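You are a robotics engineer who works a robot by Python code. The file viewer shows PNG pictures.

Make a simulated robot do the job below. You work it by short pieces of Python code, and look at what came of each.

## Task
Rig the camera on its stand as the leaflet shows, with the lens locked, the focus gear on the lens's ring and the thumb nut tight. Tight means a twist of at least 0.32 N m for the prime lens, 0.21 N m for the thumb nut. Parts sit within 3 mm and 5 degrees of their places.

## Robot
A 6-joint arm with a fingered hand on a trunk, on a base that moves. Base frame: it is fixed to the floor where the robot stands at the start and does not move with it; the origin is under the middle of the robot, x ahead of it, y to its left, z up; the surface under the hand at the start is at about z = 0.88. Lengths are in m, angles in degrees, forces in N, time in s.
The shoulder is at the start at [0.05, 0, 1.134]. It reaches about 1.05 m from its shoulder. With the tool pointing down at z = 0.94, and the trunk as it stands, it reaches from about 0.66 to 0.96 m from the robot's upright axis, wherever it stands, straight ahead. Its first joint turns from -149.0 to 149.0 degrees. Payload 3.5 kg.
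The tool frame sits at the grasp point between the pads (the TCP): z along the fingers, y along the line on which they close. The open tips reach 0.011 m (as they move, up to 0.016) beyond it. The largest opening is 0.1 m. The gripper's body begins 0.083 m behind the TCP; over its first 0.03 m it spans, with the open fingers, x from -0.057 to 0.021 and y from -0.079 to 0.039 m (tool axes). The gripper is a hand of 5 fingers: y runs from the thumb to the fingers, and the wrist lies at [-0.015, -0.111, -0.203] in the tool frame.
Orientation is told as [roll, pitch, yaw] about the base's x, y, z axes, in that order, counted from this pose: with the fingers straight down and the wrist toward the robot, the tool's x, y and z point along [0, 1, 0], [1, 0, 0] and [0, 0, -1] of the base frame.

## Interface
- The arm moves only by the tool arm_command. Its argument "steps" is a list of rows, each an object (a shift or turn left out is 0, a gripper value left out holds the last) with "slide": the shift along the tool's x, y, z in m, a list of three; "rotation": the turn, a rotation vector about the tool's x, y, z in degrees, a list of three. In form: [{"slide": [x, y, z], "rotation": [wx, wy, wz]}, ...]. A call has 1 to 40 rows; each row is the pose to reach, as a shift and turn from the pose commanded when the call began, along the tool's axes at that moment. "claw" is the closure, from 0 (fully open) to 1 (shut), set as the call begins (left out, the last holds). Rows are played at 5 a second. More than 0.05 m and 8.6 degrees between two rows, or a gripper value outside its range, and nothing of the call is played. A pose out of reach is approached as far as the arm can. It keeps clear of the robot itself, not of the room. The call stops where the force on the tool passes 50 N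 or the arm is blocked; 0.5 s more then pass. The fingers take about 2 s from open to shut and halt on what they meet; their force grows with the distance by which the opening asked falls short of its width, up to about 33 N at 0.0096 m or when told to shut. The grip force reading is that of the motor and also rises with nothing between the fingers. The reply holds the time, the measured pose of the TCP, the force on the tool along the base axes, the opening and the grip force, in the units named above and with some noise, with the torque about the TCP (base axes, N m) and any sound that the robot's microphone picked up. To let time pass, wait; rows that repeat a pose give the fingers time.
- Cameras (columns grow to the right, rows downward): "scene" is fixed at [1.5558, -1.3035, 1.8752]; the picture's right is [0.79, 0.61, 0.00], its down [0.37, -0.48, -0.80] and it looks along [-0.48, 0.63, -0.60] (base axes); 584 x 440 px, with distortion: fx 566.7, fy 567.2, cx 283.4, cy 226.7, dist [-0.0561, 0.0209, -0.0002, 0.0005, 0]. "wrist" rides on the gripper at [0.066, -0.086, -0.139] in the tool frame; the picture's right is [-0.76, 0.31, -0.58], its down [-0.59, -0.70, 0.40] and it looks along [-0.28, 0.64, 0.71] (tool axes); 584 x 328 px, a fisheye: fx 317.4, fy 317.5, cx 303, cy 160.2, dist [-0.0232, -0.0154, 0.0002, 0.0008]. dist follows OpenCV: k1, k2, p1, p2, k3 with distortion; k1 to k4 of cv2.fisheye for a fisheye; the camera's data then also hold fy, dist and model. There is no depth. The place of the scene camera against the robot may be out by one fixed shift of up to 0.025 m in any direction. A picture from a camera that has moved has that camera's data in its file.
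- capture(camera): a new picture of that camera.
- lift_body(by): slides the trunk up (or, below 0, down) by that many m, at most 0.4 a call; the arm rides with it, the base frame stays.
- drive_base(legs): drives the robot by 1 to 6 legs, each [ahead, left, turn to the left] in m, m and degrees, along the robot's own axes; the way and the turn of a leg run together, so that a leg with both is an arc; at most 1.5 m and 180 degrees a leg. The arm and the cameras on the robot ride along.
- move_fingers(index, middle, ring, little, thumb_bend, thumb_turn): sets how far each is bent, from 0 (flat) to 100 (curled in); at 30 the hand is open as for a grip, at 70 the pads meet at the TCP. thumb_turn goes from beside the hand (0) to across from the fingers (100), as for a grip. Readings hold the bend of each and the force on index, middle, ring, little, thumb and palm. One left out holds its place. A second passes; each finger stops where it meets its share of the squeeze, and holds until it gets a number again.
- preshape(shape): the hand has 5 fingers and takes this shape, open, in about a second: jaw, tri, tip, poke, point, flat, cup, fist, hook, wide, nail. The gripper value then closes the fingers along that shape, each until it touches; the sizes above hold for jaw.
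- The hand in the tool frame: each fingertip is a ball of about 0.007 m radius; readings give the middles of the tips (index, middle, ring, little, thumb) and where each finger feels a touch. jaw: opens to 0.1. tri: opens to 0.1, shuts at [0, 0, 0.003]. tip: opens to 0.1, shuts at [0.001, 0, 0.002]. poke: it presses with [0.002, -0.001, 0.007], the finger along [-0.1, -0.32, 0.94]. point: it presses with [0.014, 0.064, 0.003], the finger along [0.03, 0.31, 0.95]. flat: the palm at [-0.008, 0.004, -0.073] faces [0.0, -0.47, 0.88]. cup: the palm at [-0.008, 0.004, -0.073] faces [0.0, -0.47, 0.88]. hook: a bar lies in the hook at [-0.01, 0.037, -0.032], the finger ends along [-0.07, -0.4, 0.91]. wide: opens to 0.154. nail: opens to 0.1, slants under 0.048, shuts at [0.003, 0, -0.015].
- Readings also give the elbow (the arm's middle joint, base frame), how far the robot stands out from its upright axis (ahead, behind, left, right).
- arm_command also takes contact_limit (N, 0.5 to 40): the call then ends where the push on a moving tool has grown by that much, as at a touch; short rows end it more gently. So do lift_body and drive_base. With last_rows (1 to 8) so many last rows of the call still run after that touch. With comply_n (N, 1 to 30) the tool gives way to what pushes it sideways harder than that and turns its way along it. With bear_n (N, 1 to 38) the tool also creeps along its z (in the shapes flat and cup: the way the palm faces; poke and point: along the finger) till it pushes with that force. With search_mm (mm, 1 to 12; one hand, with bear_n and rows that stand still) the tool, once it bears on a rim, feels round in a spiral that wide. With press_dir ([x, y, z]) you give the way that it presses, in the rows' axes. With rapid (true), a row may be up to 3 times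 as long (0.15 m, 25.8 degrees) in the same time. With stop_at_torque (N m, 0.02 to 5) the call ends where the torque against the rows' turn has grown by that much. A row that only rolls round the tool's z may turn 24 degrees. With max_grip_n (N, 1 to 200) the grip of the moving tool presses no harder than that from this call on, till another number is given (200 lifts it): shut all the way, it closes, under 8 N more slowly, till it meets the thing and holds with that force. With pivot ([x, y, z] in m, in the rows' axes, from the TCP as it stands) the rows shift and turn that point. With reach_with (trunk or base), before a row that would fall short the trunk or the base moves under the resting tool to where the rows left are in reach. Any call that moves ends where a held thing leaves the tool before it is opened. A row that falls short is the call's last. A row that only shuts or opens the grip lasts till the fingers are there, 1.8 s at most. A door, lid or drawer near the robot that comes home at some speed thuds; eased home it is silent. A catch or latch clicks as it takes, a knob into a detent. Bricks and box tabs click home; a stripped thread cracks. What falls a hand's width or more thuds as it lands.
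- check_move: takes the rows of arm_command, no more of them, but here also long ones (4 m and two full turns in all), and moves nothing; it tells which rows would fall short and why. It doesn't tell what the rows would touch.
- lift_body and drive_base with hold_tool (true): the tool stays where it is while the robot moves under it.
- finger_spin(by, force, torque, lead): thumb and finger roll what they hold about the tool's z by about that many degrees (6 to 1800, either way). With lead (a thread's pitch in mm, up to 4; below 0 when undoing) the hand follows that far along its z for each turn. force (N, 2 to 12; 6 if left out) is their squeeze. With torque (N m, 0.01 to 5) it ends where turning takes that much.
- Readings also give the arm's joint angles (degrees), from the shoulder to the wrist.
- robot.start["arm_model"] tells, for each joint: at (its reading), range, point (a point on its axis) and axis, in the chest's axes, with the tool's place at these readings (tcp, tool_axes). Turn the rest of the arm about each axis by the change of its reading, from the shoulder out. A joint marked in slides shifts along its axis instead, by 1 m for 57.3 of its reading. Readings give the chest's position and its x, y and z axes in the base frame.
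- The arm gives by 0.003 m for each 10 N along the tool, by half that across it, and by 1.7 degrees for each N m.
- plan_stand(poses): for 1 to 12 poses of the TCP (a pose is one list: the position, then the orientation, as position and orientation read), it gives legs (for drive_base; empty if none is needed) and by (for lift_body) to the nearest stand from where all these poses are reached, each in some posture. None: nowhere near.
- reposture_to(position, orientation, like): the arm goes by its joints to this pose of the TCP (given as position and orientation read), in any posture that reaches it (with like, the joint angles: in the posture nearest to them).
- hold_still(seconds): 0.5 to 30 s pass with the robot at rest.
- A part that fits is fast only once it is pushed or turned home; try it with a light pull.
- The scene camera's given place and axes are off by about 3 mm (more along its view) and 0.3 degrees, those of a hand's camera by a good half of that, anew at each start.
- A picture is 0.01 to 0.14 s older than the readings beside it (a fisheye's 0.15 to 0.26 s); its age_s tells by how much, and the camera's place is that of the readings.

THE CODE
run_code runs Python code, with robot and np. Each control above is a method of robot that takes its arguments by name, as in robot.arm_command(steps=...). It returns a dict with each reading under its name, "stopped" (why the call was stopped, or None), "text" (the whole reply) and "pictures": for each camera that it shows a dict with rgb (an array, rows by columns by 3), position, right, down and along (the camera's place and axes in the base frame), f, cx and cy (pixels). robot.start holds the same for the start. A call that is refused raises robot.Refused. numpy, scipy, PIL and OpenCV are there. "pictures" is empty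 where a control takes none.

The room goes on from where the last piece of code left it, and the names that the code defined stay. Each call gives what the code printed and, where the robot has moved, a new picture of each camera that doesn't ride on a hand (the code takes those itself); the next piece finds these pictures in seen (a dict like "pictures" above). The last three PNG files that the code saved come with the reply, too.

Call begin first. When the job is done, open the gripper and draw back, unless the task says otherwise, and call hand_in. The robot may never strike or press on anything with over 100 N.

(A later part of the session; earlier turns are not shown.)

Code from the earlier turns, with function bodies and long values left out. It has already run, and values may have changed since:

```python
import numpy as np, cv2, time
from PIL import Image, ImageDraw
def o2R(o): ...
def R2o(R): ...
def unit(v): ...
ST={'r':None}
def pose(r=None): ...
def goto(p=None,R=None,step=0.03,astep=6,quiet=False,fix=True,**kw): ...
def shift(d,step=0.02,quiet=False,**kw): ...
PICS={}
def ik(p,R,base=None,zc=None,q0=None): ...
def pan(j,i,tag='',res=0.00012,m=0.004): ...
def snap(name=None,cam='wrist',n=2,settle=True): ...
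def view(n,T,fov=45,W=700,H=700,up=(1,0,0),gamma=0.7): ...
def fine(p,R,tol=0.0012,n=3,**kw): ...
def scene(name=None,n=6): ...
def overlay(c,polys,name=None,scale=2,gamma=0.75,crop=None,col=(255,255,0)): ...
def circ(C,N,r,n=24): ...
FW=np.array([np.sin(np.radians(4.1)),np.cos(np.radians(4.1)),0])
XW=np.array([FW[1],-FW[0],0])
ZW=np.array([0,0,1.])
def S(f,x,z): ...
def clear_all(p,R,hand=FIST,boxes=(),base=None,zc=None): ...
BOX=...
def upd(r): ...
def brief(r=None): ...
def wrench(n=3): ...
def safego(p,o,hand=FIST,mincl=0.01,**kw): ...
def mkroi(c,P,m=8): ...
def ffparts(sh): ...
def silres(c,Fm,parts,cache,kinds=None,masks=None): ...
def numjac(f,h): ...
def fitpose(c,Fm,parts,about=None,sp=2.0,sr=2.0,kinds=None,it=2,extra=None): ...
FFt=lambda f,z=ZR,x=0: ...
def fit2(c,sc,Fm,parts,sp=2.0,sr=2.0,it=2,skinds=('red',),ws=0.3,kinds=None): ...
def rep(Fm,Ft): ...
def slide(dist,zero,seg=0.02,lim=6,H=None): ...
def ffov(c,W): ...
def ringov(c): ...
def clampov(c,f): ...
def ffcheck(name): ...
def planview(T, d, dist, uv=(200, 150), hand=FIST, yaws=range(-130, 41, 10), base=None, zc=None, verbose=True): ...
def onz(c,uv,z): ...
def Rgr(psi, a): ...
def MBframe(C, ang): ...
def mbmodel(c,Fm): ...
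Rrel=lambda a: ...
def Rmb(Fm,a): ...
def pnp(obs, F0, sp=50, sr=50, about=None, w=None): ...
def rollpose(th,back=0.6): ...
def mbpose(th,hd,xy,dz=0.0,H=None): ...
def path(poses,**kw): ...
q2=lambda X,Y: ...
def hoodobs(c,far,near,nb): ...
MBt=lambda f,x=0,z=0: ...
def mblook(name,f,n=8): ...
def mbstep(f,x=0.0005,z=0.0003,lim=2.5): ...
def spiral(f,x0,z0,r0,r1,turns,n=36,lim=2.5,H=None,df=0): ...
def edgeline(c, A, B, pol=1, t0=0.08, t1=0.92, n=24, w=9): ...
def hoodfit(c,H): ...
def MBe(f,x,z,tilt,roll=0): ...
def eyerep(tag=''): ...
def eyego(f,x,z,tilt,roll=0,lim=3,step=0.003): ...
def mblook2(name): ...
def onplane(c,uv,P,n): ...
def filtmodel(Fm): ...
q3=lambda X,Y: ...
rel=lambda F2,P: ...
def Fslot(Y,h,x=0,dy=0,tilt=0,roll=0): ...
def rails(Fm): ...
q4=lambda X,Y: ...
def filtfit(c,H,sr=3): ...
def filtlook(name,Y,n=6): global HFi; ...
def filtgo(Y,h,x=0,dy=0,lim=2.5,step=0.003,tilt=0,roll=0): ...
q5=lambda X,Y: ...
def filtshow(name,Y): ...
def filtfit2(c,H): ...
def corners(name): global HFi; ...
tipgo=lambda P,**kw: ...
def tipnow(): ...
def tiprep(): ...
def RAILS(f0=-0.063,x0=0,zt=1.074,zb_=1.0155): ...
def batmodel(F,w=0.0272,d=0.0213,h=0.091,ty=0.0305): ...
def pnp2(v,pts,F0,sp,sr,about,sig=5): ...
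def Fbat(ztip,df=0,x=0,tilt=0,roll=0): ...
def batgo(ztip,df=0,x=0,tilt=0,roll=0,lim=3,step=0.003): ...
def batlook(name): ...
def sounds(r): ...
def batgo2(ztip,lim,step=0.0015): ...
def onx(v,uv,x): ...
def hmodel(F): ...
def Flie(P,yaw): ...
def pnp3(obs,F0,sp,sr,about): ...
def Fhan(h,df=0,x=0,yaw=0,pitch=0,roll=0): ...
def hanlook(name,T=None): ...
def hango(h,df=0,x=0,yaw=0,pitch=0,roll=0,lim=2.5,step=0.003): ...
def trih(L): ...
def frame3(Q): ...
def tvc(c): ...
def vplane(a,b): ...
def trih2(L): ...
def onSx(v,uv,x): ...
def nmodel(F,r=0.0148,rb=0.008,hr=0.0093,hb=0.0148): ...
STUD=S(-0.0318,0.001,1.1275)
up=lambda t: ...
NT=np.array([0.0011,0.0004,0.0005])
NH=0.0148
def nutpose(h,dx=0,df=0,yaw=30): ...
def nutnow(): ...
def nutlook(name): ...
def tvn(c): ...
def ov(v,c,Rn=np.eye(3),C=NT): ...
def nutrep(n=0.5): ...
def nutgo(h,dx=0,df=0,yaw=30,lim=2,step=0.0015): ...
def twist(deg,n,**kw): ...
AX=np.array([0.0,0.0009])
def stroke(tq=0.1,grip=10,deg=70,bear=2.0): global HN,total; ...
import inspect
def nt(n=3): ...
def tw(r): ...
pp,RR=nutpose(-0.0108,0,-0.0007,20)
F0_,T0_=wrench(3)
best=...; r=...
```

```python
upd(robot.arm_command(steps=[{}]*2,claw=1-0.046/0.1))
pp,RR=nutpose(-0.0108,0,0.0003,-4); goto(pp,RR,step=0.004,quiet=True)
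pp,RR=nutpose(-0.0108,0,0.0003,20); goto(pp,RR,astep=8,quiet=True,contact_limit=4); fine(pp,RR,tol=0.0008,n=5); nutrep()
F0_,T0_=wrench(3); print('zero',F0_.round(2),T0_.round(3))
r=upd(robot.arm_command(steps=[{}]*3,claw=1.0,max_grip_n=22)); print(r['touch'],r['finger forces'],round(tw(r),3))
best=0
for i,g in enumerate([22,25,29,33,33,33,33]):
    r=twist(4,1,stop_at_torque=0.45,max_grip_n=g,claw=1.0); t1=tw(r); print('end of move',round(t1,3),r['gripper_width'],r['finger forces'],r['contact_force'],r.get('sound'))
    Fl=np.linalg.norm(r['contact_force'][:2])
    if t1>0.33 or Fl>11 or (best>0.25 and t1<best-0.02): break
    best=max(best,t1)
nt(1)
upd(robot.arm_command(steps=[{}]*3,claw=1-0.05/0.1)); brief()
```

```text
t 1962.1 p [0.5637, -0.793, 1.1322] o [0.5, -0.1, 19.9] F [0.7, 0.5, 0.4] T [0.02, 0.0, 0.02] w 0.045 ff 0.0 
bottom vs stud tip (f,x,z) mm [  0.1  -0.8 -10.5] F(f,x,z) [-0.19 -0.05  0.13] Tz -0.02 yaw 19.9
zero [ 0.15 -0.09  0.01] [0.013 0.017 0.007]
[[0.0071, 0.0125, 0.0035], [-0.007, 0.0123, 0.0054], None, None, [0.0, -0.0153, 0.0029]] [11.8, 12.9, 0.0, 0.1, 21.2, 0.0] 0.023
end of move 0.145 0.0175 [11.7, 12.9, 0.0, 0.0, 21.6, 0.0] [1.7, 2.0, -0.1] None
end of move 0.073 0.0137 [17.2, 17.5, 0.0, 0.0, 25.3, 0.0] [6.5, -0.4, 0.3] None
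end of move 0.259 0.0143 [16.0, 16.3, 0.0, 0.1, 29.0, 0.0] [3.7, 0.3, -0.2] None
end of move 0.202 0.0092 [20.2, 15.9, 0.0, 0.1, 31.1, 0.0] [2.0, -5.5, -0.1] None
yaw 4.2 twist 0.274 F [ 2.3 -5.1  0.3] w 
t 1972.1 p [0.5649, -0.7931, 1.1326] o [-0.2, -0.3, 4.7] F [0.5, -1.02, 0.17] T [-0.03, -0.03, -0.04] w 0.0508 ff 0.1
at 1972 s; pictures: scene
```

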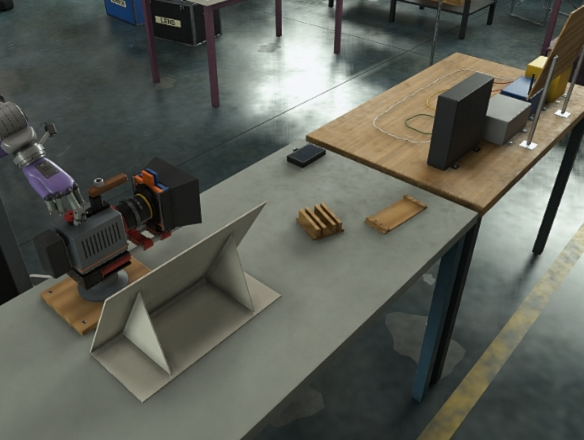

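```python
upd(robot.arm_command(steps=[{}]*1,max_grip_n=200))
r=shift([0,0,0.06],step=0.01,contact_limit=4); r=shift([0,0,0.08],step=0.03)
upd(robot.preshape(shape='fist'))
s=scene('s_nutdone',n=10)
T=STUD+[0,0,-0.003]
Fn=(STUD+[0,0,-0.0097+NH],np.eye(3))
w=view(s,T,fov=6,W=880,H=800,up=(0,0,1),gamma=0.55)
Image.fromarray(np.hstack([w['rgb'],overlay(w,nmodel(Fn)+hmodel(Fhan(0.002,0,0.0005)),scale=1,gamma=1)])).save('a.png')
print(BOX)
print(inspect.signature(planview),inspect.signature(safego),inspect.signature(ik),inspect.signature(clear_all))
```

```text
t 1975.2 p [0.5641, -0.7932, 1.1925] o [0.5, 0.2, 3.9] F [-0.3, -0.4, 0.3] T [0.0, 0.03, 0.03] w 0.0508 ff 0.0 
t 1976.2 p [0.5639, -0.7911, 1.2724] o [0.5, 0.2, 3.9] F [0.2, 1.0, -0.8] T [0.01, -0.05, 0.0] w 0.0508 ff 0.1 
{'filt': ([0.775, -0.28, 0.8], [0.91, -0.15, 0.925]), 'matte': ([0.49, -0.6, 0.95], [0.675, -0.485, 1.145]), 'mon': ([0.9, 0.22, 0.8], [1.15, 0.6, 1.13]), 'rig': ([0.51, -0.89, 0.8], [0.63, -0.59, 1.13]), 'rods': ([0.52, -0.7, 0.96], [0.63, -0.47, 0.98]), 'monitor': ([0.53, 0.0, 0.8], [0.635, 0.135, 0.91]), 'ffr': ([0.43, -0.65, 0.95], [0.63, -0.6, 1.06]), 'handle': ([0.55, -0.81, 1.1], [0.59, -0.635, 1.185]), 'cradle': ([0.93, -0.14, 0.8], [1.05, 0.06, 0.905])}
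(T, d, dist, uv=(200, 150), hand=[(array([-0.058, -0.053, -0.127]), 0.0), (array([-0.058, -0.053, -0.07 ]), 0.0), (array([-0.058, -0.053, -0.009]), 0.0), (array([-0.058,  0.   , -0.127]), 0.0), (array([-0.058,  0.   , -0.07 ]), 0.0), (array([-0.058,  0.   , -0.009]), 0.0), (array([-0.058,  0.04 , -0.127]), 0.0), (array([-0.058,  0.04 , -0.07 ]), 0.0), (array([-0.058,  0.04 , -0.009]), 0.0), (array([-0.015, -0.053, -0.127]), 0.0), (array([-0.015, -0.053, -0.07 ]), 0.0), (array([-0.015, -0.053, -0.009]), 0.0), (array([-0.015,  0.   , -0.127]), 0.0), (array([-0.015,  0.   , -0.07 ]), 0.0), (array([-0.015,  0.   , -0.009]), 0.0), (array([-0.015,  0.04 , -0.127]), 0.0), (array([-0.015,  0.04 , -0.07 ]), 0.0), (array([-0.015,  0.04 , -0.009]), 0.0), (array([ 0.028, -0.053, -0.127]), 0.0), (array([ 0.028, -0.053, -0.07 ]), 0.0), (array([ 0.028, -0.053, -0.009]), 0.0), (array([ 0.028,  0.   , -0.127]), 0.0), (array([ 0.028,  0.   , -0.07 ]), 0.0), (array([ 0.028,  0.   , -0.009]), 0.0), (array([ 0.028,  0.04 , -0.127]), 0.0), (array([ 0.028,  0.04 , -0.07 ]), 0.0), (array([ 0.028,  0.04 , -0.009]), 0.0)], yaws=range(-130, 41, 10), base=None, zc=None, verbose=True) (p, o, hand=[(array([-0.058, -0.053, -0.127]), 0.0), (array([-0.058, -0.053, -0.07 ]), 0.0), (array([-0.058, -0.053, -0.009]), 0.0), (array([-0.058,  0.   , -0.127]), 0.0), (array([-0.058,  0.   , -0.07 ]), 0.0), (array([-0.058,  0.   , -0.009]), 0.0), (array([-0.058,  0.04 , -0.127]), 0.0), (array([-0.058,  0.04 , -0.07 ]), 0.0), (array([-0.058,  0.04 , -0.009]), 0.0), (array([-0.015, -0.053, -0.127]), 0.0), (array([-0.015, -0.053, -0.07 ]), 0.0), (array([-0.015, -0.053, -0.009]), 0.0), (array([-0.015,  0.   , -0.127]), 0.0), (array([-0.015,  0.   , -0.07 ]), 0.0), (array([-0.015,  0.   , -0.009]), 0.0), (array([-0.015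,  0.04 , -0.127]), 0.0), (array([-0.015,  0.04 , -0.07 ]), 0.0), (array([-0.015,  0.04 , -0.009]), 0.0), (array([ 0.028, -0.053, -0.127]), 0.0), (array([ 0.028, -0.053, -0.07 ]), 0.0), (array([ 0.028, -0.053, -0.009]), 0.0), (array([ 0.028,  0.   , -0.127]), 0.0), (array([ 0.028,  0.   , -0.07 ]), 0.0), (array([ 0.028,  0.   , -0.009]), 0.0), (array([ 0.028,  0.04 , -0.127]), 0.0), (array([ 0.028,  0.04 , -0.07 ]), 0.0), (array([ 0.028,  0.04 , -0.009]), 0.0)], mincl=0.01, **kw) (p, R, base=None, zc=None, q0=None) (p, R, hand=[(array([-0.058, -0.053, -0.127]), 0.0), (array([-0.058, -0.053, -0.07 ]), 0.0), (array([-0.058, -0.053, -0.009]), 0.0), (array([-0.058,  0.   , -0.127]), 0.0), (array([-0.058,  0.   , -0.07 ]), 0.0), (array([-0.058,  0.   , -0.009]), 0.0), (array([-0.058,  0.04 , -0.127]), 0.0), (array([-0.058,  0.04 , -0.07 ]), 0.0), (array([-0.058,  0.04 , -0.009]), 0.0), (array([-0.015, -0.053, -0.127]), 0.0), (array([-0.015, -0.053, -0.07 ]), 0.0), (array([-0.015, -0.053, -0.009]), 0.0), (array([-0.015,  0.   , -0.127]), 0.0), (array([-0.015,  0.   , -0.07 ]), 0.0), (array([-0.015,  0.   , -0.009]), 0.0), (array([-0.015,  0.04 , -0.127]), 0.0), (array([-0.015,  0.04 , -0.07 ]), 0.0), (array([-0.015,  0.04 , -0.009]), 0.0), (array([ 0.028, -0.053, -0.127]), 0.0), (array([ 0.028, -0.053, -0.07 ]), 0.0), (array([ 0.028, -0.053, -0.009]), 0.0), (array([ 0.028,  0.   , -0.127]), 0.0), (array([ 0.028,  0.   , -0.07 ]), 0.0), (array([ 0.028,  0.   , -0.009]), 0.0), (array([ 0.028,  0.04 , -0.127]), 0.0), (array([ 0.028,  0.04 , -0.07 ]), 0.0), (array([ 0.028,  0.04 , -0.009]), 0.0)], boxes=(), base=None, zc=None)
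at 1978 s; pictures: scene, a.png
```

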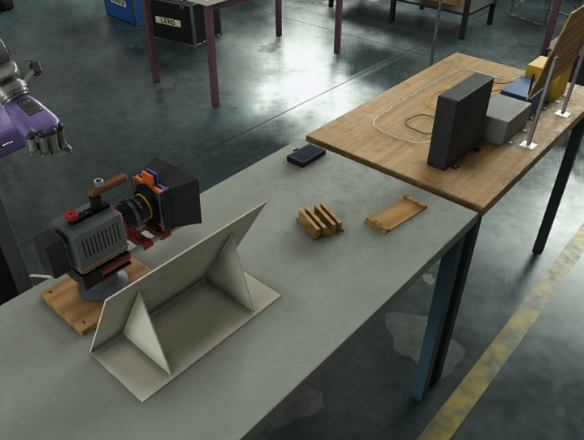

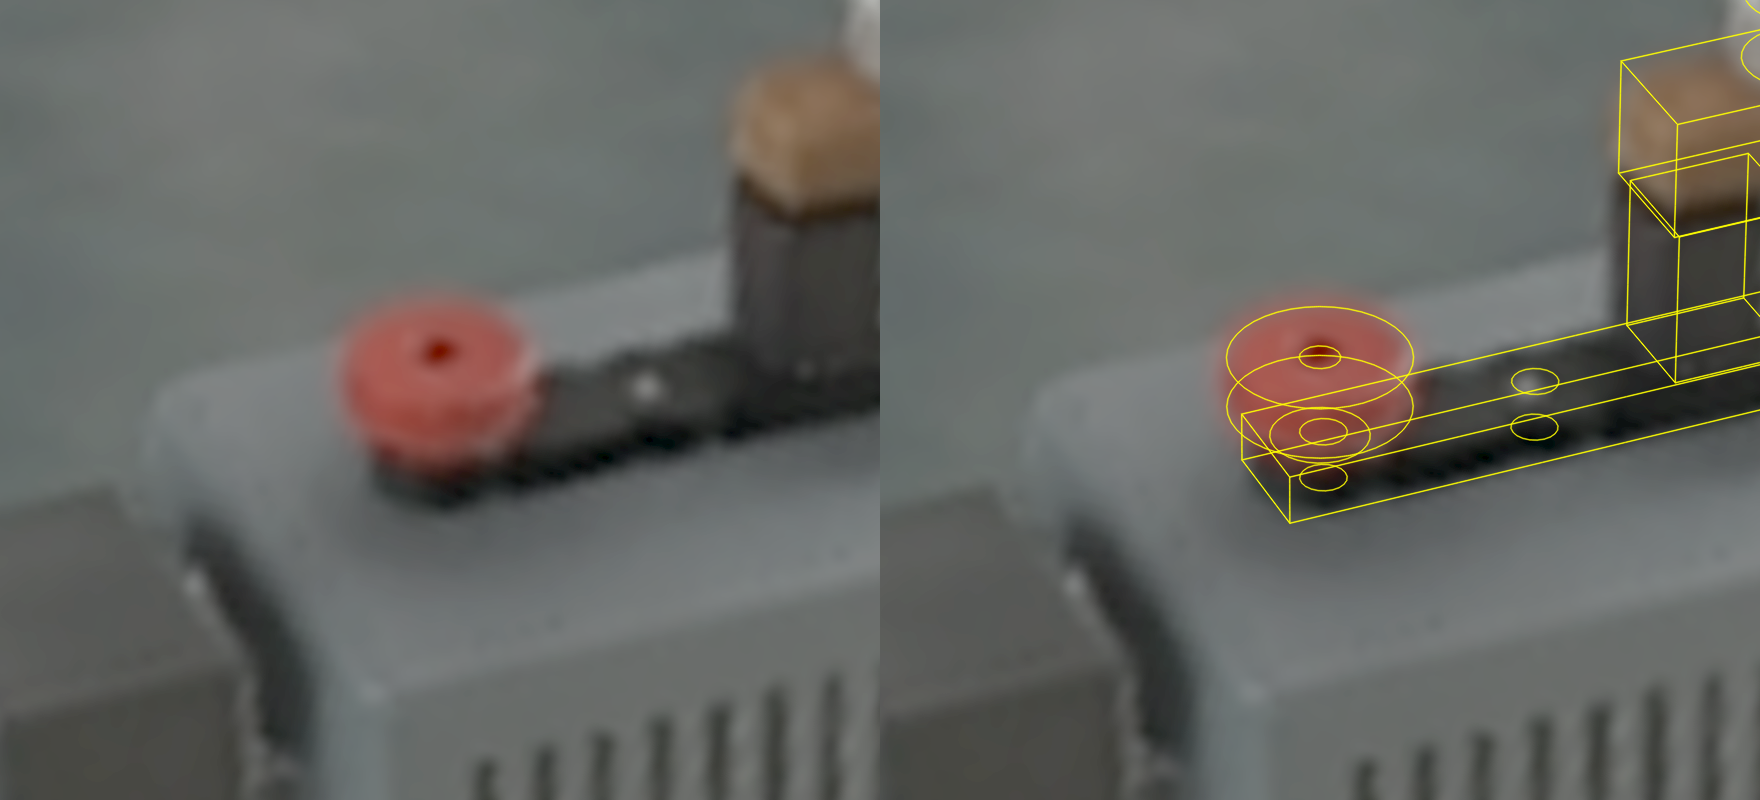

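```python
ims=[np.array(pan(2,i)) if not isinstance(pan(2,i),dict) else pan(2,i)['rgb'] for i in (0,1,3,4)]
print([i.shape for i in ims])
h=min(i.shape[0] for i in ims)
big=np.vstack([np.hstack([i[:h] for i in ims[:2]]),np.hstack([i[:h] for i in ims[2:]])])
im=Image.fromarray(big); im.thumbnail((1800,1800)); im.save('a.png')
SOCK=S(0.051,0.001,1.180)
for T,d in ((STUD+[0,0,-0.005],unit(XW+np.array([0,0,-0.12]))),(SOCK,np.array([0.15,0,-1.]))):
    print(planview(T,unit(d),0.22))
```

```text
[(800, 734, 3), (800, 734, 3), (800, 734, 3), (800, 734, 3)]
none
None
[ 0.566 -0.773  1.235] [ 0. 24.  3.] mincl ('handle', 0.045) [  6.5 110.5   0.   16.3   2.  -97.4  -8.1] 68.1
(array([ 0.5657, -0.7732,  1.235 ]), array([[-0.0525,  0.914 , -0.4024],
       [ 0.9986,  0.049 , -0.0191],
       [ 0.0023, -0.4028, -0.9153]]))
at 1978 s; pictures: a.png
```

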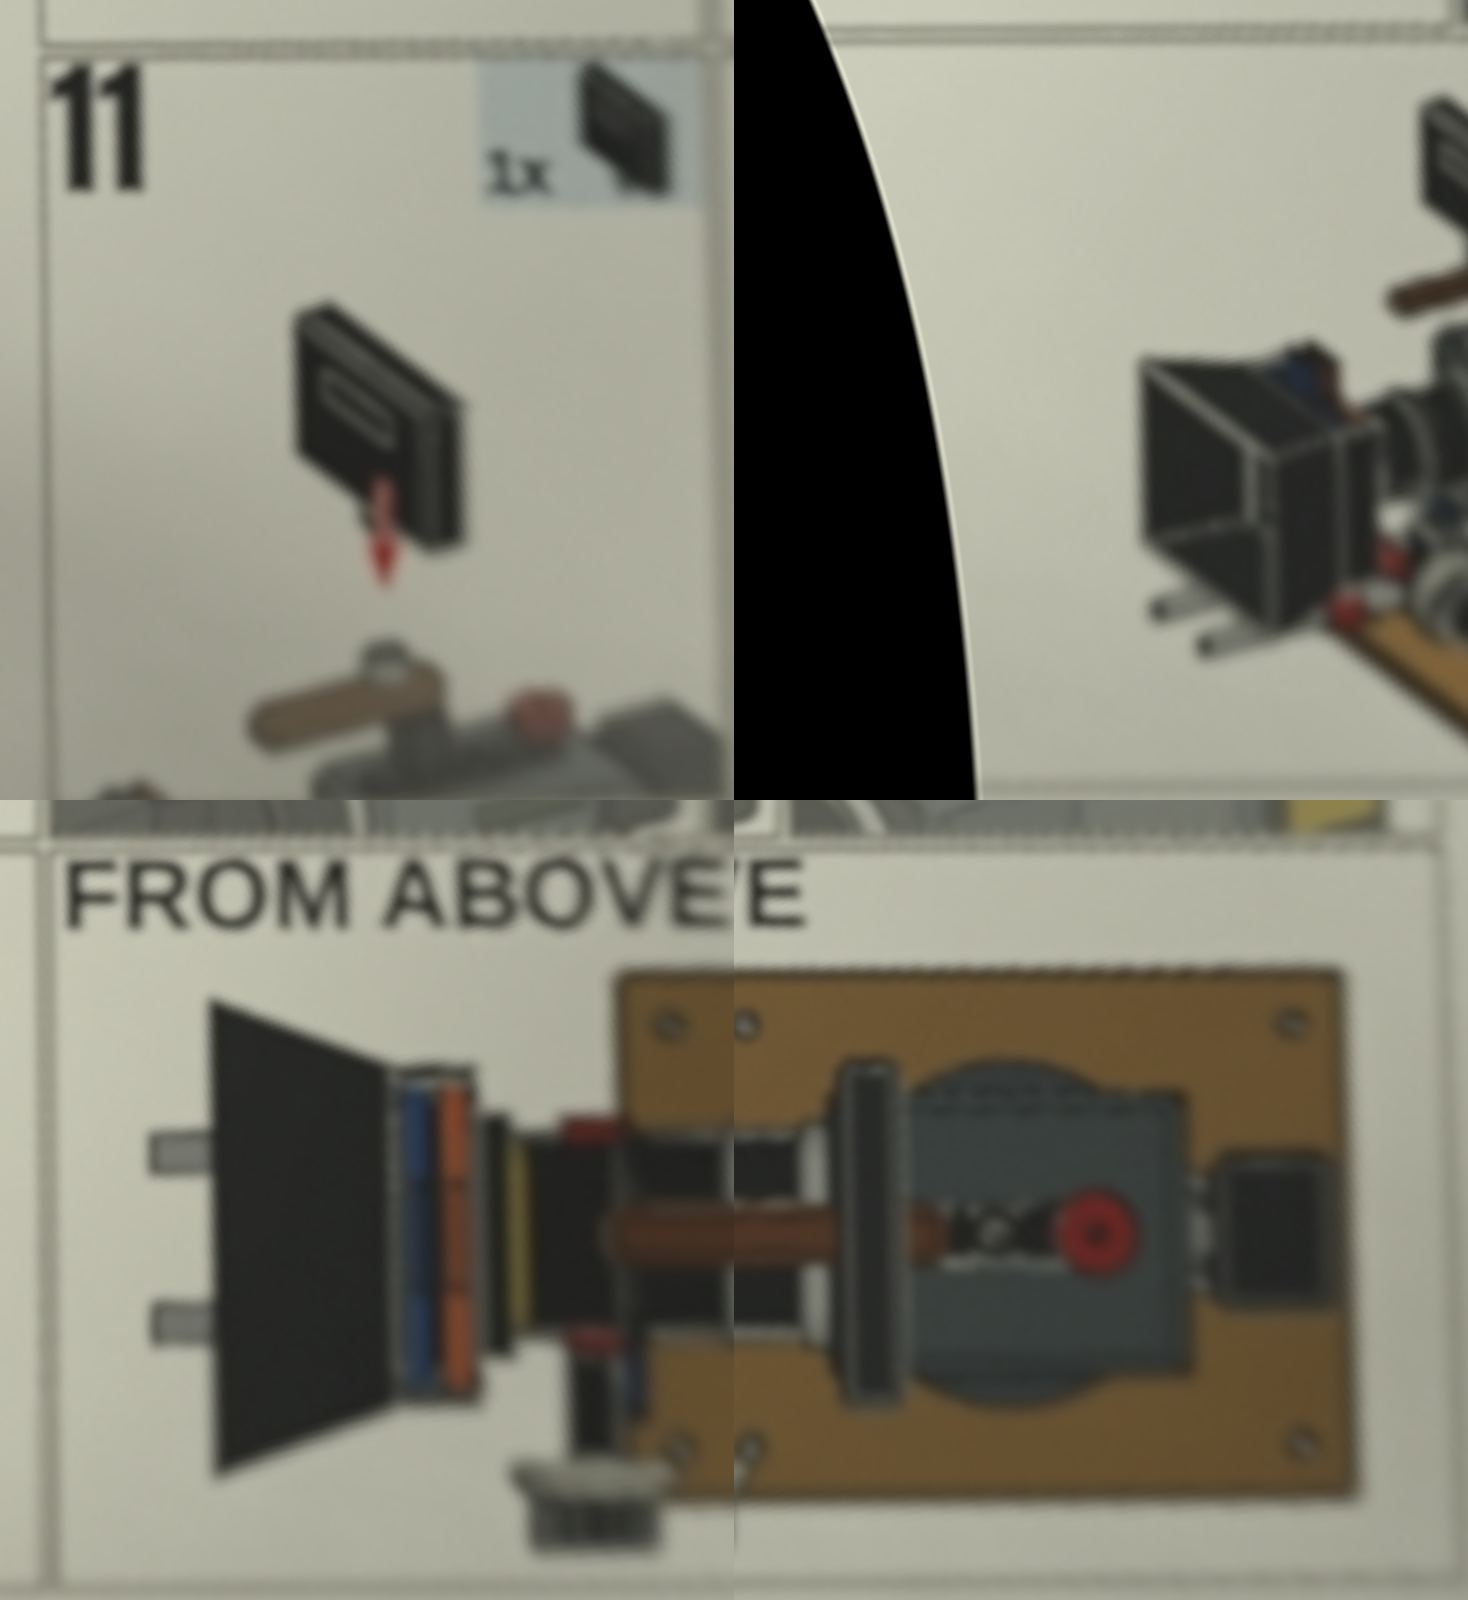

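```python
out=[]
for k,(d,dist) in enumerate(((np.array([0.1,0,-1.]),0.25),(np.array([0.7,0.1,-0.8]),0.22),(np.array([0.25,-0.6,-0.8]),0.23),(np.array([0.25,0.55,-0.8]),0.23))):
    pv=planview(SOCK,unit(d),dist)
    if pv is None: continue
    p,R=pv
    p0,R0=pose()
    goto(np.array([p0[0],p0[1],max(p0[2],1.28)]),R0,quiet=True)
    goto(np.array([p[0],p[1],max(p[2],1.28)]),R,quiet=True,contact_limit=None) if False else goto(np.array([p[0],p[1],max(p[2],1.28)]),R,quiet=True)
    goto(p,R,quiet=True); robot.hold_still(seconds=0.5)
    c=snap('sock%d'%k,n=6); v=view(c,SOCK,fov=14,W=600,H=600,up=(0,0,1) if k else tuple(FW),gamma=0.7); out.append(v)
    print(k,c['position'])
SV=out
Image.fromarray(np.vstack([np.hstack([v['rgb'] for v in out[:2]]),np.hstack([v['rgb'] for v in (out+out)[2:4]])])).save('a.png')
```

```text
[ 0.565 -0.773  1.265] [ 0. 27.  3.] mincl ('handle', 0.072) [   6.4  112.3    0.    17.4    1.7 -102.1   -7.4] 65.8
0 [ 0.5486 -0.7066  1.4279]
[ 0.541 -0.778  1.219] [ 2. -9.  2.] mincl ('handle', 0.043) [ 10.5 109.4   0.    7.5  14.3 -65.4 -16. ] 84.2
1 [ 0.4278 -0.7313  1.3187]
[ 0.536 -0.723  1.263] [-32. -18. -11.] mincl ('handle', 0.068) [ -9.1 111.2   0.   13.3 -39.  -94.1  12.4] 86.2
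2 [ 0.5311 -0.5696  1.3529]
[ 0.494 -0.726  1.226] [ -14.   78. -120.] mincl ('handle', 0.035) [ 14.3 108.6   0.    8.7  31.8 -98.7 100.2] 132.9
3 [ 0.4723 -0.851   1.34  ]
at 2004 s; pictures: scene, a.png
```

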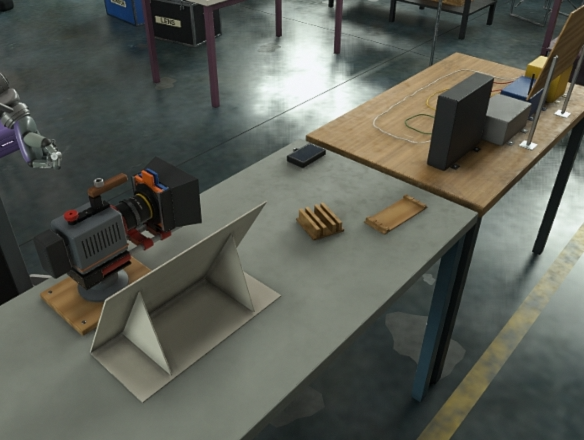

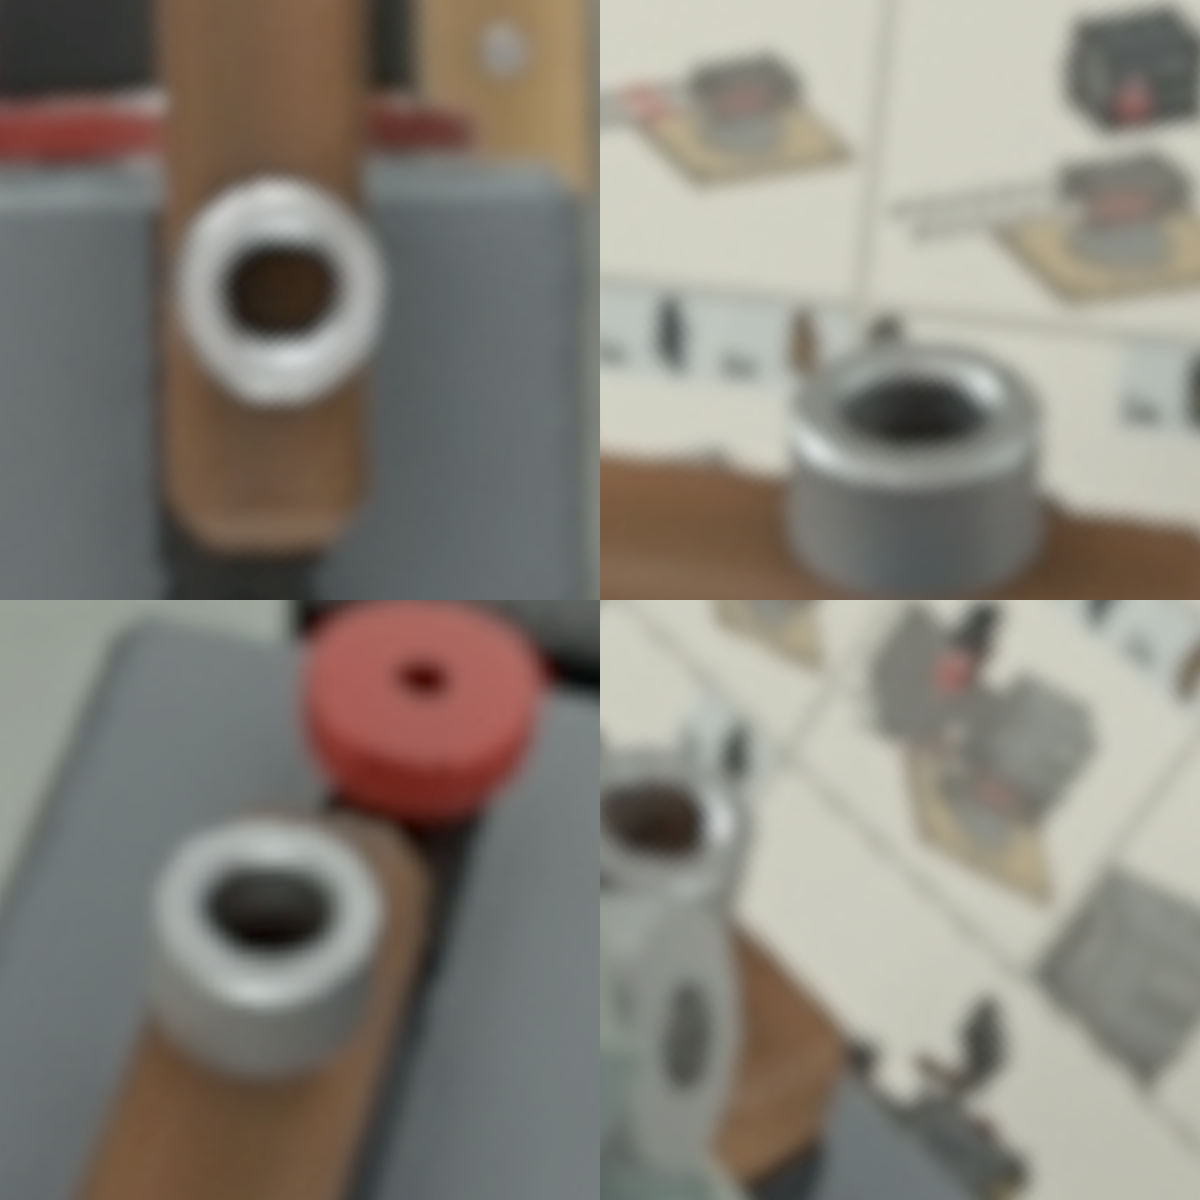

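```python
r=upd(robot.hold_still(seconds=0.5)); brief(); print(r['joint angles'])
c=snap('sock3b',n=6); print(c['position'],c['along'],PICS['sock3']['position'],PICS['sock3']['along'])
M=hmodel(Fhan(0.002,0,0.0005))
v=view(c,SOCK,fov=40,W=880,H=800,up=(0,0,1),gamma=0.7)
v1=view(PICS['sock1'],SOCK,fov=40,W=880,H=800,up=(0,0,1),gamma=0.7)
Image.fromarray(np.hstack([overlay(v,M,scale=1,gamma=1),overlay(v1,M,scale=1,gamma=1)])).save('a.png')
s=scene('s_sock',n=8); w=view(s,SOCK,fov=9,W=880,H=800,up=(0,0,1),gamma=0.55)
Image.fromarray(overlay(w,M,scale=1,gamma=1)).save('b.png')
```

```text
t 2004.4 p [0.5123, -0.7337, 1.2273] o [58.8, 65.5, -88.2] F [-0.23, 0.05, -0.21] T [-0.01, -0.03, -0.03] w 0.0002 ff 0.0 
[7.6, 108.8, 0.0, 2.6, 14.3, -67.0, 129.8]
[ 0.4724 -0.851   1.34  ] [ 0.2463  0.5591 -0.7917] [ 0.4723 -0.851   1.34  ] [ 0.2468  0.5589 -0.7917]
at 2005 s; pictures: scene, a.png, b.png
```

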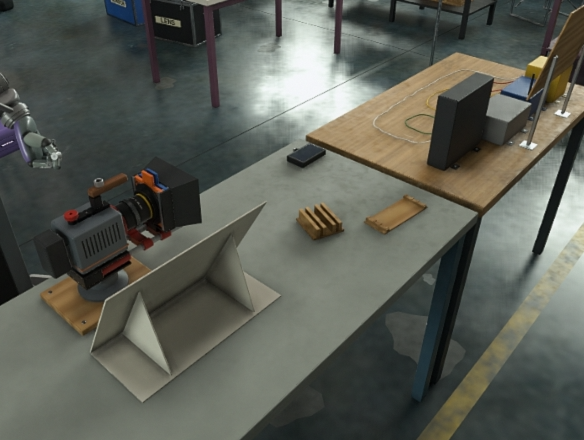

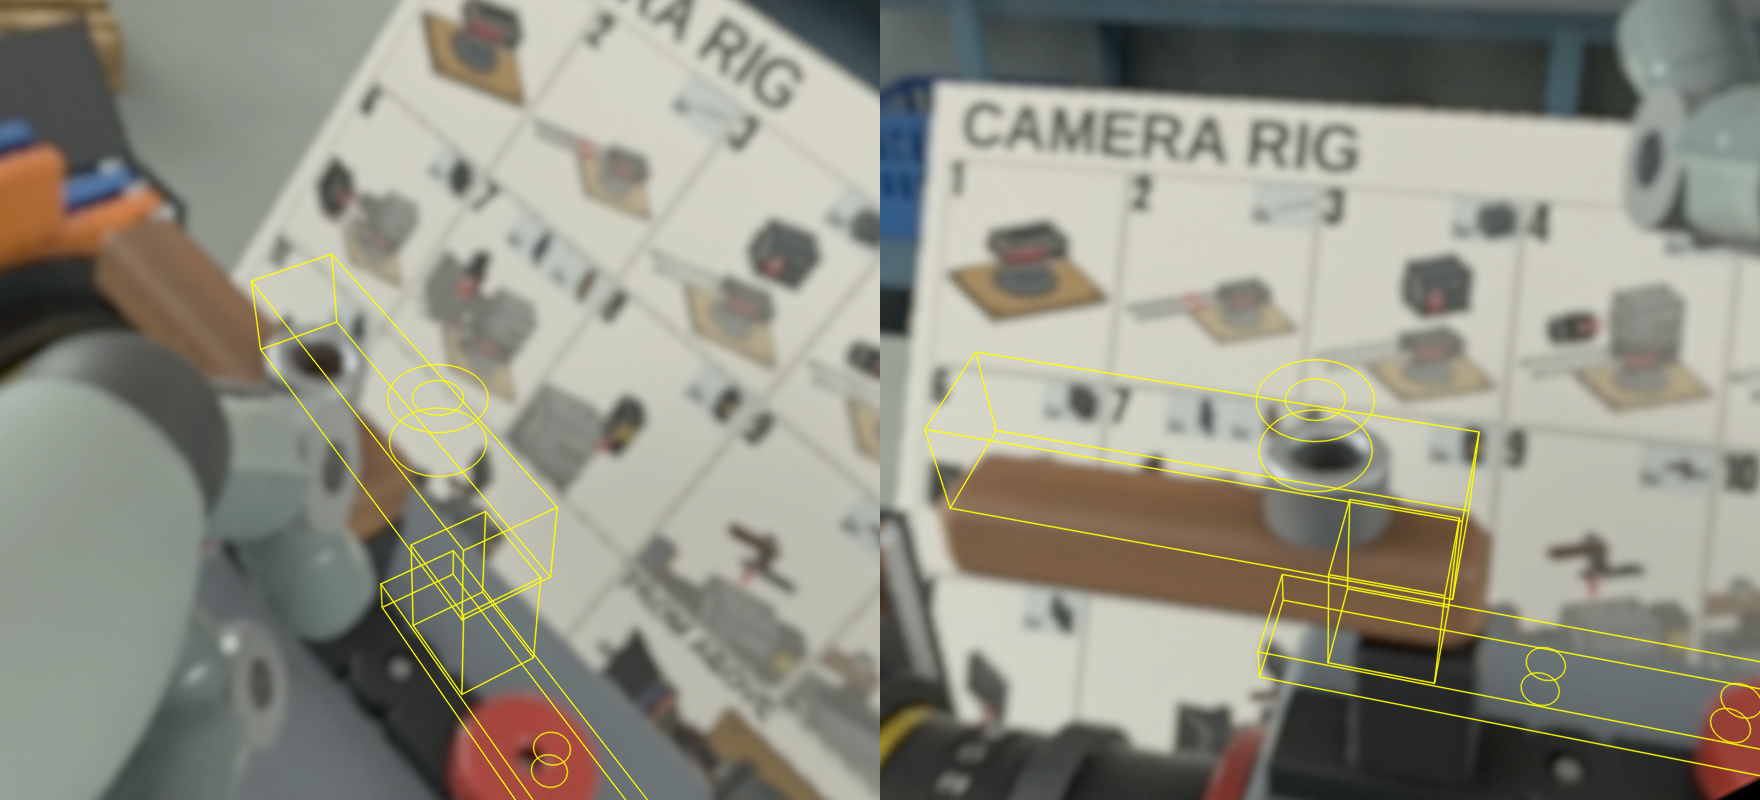

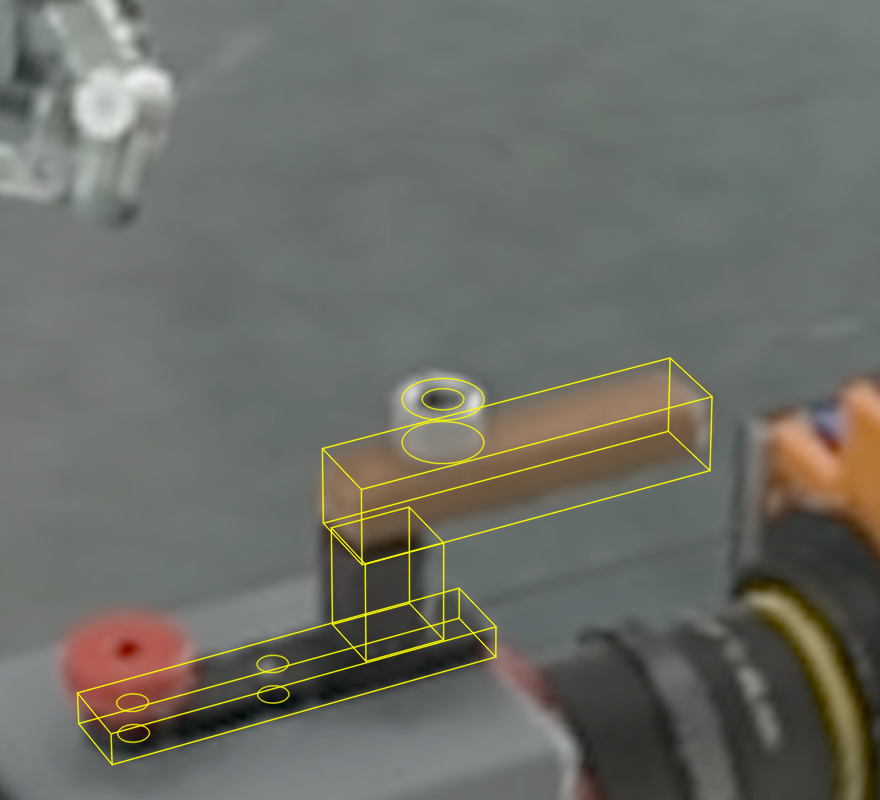

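```python
raw=robot.capture(camera='wrist'); rp=raw['pictures']['wrist']
print({k:(np.round(v,4) if k!='rgb' and not isinstance(v,str) else v) for k,v in rp.items() if k!='rgb'})
print({k:(v if k!='rgb' else None) for k,v in c.items()})
p,R=pose(); print(p+R@np.array([0.066,-0.086,-0.139]),R@np.array([-0.28,0.64,0.71]))
tips=[p+R@np.array(t) for t in ST['r']['fingertips']]
w=view(s,p+[0,0,0.03],fov=14,W=880,H=800,up=(0,0,1),gamma=0.55)
Image.fromarray(overlay(w,[circ(t,unit(t-np.array(s['position'])),0.007,16) for t in tips]+[circ(np.array(rp['position']),ZW,0.01,16)],scale=1,gamma=1)).save('b.png')
Image.fromarray(rp['rgb']).resize((1168,656)).save('a.png')
```

```text
{'position': array([ 0.429 , -0.8183,  1.3577]), 'right': array([-0.891 ,  0.1624, -0.4239]), 'down': array([0.0066, 0.9384, 0.3454]), 'along': array([ 0.4538,  0.305 , -0.8373]), 'f': np.float64(317.4), 'cx': np.float64(303.0), 'cy': np.float64(160.2), 'fy': np.float64(317.5), 'dist': array([-0.0232, -0.0154,  0.0002,  0.0008]), 'model': 'fisheye', 'age_s': np.float64(0.214)}
{'position': array([ 0.4724, -0.851 ,  1.34  ]), 'right': array([-0.9579,  0.016 , -0.2867]), 'down': array([-0.1476,  0.8289,  0.5395]), 'along': array([ 0.2463,  0.5591, -0.7917]), 'f': 317.4, 'cx': 303.0, 'cy': 160.2, 'fy': 317.5, 'dist': array([-0.0232, -0.0154,  0.0002,  0.0008]), 'model': 'fisheye', 'age_s': 0.214, 'rgb': None, 'tcp': (array([ 0.5144, -0.727 ,  1.2211]), array([[ 0.7417, -0.0282,  0.6701],
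       [-0.6586, -0.2192,  0.7198],
       [ 0.1266, -0.9753, -0.1812]]))}
[ 0.5164 -0.8846  1.3183] [ 0.0052  0.7378 -0.6691]
at 2005 s; pictures: b.png, a.png
```

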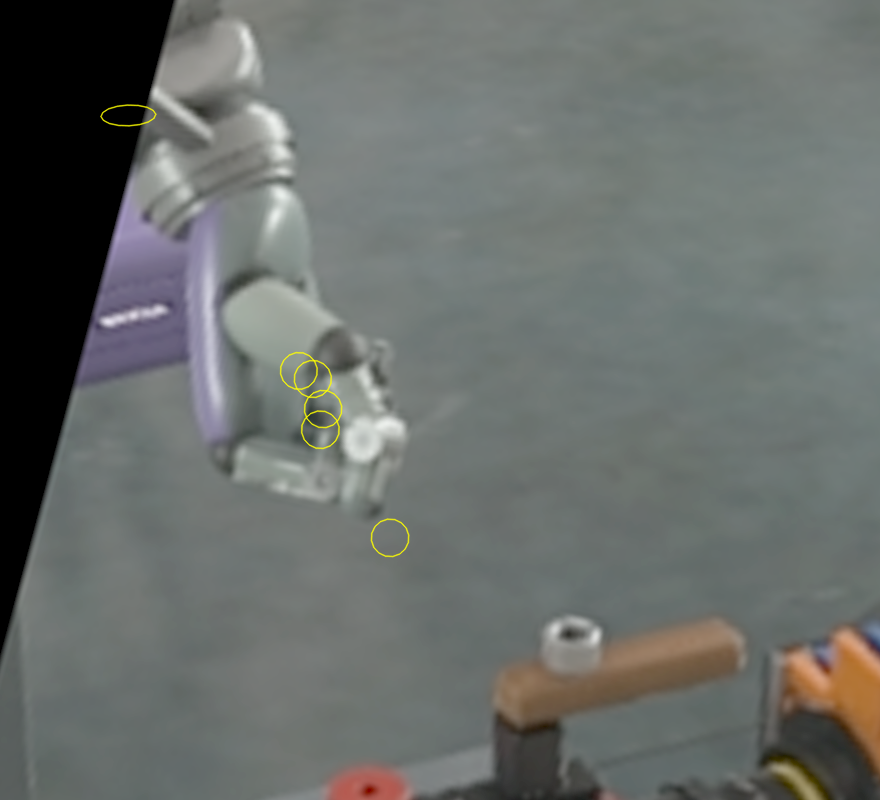

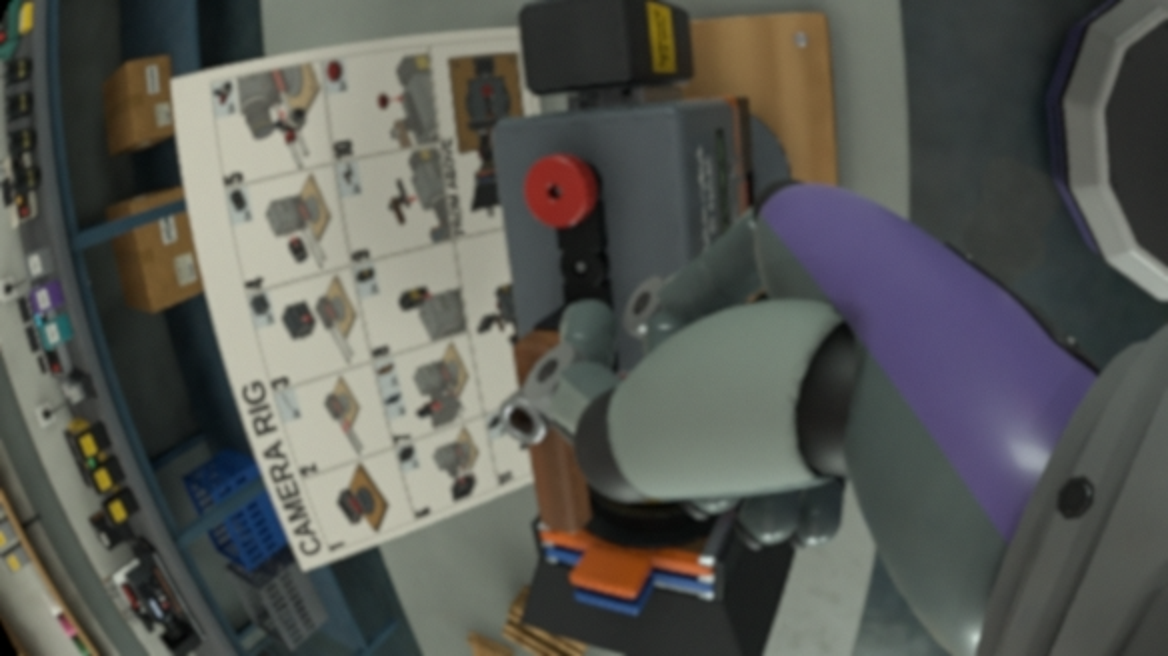

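```python
from scipy.spatial.transform import Rotation as Rot
r=upd(robot.hold_still(seconds=0.5)); o=r['orientation']; print(r['position'],o)
R0=np.array([[0,1,0],[1,0,0],[0,0,-1.]]).T
for nm,Rm in (('xyz',Rot.from_euler('xyz',o,degrees=True).as_matrix()@R0),('XYZ',Rot.from_euler('XYZ',o,degrees=True).as_matrix()@R0),('o2R',o2R(o)),('pose',pose()[1])):
    print(nm,np.round(np.array(r['position'])+Rm@np.array([0.066,-0.086,-0.139]),4),np.round(Rm@np.array([-0.28,0.64,0.71]),3))
import dis
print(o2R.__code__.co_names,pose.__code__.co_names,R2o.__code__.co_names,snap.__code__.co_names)
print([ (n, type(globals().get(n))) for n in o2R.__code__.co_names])
```

```text
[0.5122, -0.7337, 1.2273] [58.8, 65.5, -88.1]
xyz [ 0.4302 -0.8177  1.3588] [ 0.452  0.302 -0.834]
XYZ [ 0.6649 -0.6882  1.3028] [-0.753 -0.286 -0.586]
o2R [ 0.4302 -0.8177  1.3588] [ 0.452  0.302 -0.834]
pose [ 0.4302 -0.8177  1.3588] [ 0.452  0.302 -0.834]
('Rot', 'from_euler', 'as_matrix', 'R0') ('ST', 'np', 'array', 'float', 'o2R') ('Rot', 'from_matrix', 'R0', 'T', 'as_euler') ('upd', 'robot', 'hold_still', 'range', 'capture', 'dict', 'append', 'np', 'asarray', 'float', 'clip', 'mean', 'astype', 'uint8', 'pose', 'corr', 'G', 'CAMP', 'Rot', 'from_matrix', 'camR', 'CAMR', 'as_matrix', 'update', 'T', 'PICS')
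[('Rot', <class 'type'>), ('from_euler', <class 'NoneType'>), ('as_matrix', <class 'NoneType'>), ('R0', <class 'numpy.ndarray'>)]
at 2005 s; pictures: scene
```

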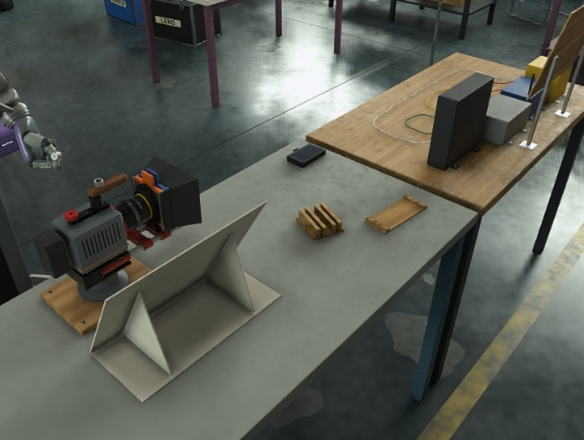

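```python
import types
def names(co):
    s_=set()
    for ins in dis.get_instructions(co):
        if ins.opname in('LOAD_GLOBAL','LOAD_NAME'): s_.add(ins.argval)
    for k_ in co.co_consts:
        if isinstance(k_,types.CodeType): s_|=names(k_)
    return s_
gl=globals(); core=['goto','fine','shift','check','safego','claw','base_to','ik','camgap','clear_all','planview','snap','scene','view','T3','onz','ray','proj','overlay','circ','cyl','box','frame','tf','inhand','world','objpose','place','adjust','pert','pnp3','o2R','R2o','pose','upd','brief','S','toS','hmodel','Fhan','nmodel','mbmodel','batmodel','ffov','ringov','clampov','RODS','pan','tipgo','tiprep','wrench']
seen_=set(); todo=list(core); data={}
while todo:
    n_=todo.pop()
    if n_ in seen_ or n_ not in gl: continue
    seen_.add(n_)
    if isinstance(gl[n_],types.FunctionType) and gl[n_].__globals__ is gl: todo+=list(names(gl[n_].__code__))
    else: data[n_]=type(gl[n_]).__name__
print(data)
print(sorted(n_ for n_ in seen_ if n_ not in data))
print(R0)
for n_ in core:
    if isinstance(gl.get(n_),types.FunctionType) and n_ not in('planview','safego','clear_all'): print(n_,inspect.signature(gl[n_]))
```

```text
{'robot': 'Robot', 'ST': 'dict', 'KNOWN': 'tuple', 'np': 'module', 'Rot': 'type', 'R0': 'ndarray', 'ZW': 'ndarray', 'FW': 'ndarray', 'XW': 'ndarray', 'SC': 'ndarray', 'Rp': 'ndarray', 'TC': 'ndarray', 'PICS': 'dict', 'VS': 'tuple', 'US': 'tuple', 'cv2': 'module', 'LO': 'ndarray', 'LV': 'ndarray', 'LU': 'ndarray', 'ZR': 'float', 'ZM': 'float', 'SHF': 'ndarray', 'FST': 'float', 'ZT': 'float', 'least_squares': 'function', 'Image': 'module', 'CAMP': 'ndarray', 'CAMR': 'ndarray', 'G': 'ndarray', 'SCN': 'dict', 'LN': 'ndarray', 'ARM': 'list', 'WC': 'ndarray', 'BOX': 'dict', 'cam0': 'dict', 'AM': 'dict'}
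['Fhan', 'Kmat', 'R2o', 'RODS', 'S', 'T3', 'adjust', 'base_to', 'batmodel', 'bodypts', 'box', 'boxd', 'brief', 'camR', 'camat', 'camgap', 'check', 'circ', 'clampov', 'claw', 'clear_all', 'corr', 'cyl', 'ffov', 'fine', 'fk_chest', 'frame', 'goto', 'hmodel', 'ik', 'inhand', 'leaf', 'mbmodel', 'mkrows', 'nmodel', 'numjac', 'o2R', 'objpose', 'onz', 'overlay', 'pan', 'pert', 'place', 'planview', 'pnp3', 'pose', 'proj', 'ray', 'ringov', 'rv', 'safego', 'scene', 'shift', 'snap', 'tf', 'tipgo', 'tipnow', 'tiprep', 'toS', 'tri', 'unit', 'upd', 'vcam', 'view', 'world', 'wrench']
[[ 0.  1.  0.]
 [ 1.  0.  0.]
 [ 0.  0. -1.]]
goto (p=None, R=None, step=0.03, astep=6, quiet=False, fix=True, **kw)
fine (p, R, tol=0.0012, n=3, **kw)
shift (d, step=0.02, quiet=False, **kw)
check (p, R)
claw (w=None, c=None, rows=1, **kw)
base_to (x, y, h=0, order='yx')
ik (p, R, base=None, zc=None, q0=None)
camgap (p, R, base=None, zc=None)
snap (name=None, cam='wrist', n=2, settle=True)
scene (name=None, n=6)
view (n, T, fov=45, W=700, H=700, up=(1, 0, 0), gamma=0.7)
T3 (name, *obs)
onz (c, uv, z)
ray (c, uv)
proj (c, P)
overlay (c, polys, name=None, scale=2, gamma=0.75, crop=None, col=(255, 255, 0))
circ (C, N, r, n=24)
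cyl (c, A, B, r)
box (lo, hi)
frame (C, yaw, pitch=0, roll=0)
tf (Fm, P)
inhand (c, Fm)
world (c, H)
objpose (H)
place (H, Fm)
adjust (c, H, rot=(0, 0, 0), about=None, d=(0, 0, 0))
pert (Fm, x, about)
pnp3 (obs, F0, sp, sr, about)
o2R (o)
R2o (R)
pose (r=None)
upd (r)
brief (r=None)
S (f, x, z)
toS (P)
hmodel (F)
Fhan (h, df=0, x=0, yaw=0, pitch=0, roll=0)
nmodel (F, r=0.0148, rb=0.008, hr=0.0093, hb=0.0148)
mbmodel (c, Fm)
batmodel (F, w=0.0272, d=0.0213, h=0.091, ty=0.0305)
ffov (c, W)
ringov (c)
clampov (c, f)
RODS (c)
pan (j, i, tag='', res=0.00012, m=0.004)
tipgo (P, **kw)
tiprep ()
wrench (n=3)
at 2005 s; pictures: none, as the robot has not moved
```

```python
import copy
_KEEP={n_:copy.deepcopy(gl[n_]) for n_ in ('R0','ZW','FW','XW','SC','CAMP','CAMR','G','WC','ZR','ZM','SHF','FST','ZT','LN','LO','LU','LV','TC','Rp')}
def guard():
    for n_,v_ in _KEEP.items():
        assert np.array_equal(np.asarray(globals()[n_]),np.asarray(v_)),n_
guard()
def viewfrom(T_,d_,dist,name,zsafe=1.29,n=6):
    guard(); pv=planview(T_,unit(np.array(d_,float)),dist)
    if pv is None: return None
    p_,R_=pv; pa,Ra=pose()
    if pa[2]<zsafe-0.005: goto(np.array([pa[0],pa[1],zsafe]),Ra,quiet=True)
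    r_=goto(np.array([p_[0],p_[1],max(p_[2],zsafe)]),R_,quiet=True)
    if r_['stopped']: print(r_['stopped'])
    r_=goto(p_,R_,quiet=True)
    if r_['stopped']: print(r_['stopped'])
    return snap(name,n=n)
SV=[]
for k,(d,dist) in enumerate((((0.7,0.1,-0.8),0.22),((0.25,-0.6,-0.8),0.23),((0.1,0,-1.),0.25))):
    c=viewfrom(SOCK,d,dist,'sock%d'%k)
    if c is not None: SV.append(view(c,SOCK,fov=14,W=590,H=600,up=(0,0,1) if k<2 else tuple(FW),gamma=0.7))
Image.fromarray(np.vstack([np.hstack([v['rgb'] for v in SV]),np.hstack([overlay(v,hmodel(Fhan(0.002,0,0.0005)),scale=1,gamma=1) for v in SV])])).save('a.png'); brief()
```

```text
[ 0.499 -0.668  1.196] [ 50.  57. -98.] mincl ('rig', 0.042) [ -2.9 107.3   0.    2.3  -0.7 -69.2 139.4] 144.9
[ 0.513 -0.64   1.194] [  36.   11. -119.] mincl ('matte', 0.032) [ -18.7  104.7    0.    10.3  -43.1 -102.9  143. ] 117.2
[ 0.512 -0.67   1.26 ] [   6.   36. -124.] mincl ('handle', 0.072) [  -3.5  114.4    0.    12.4   -4.7 -111.4  130.4] 115.4
t 2020.5 p [0.5119, -0.6681, 1.2609] o [5.9, 35.5, -124.4] F [0.16, 0.09, -0.12] T [0.01, 0.01, 0.0] w 0.0002 ff 0.1
at 2020 s; pictures: scene, a.png
```

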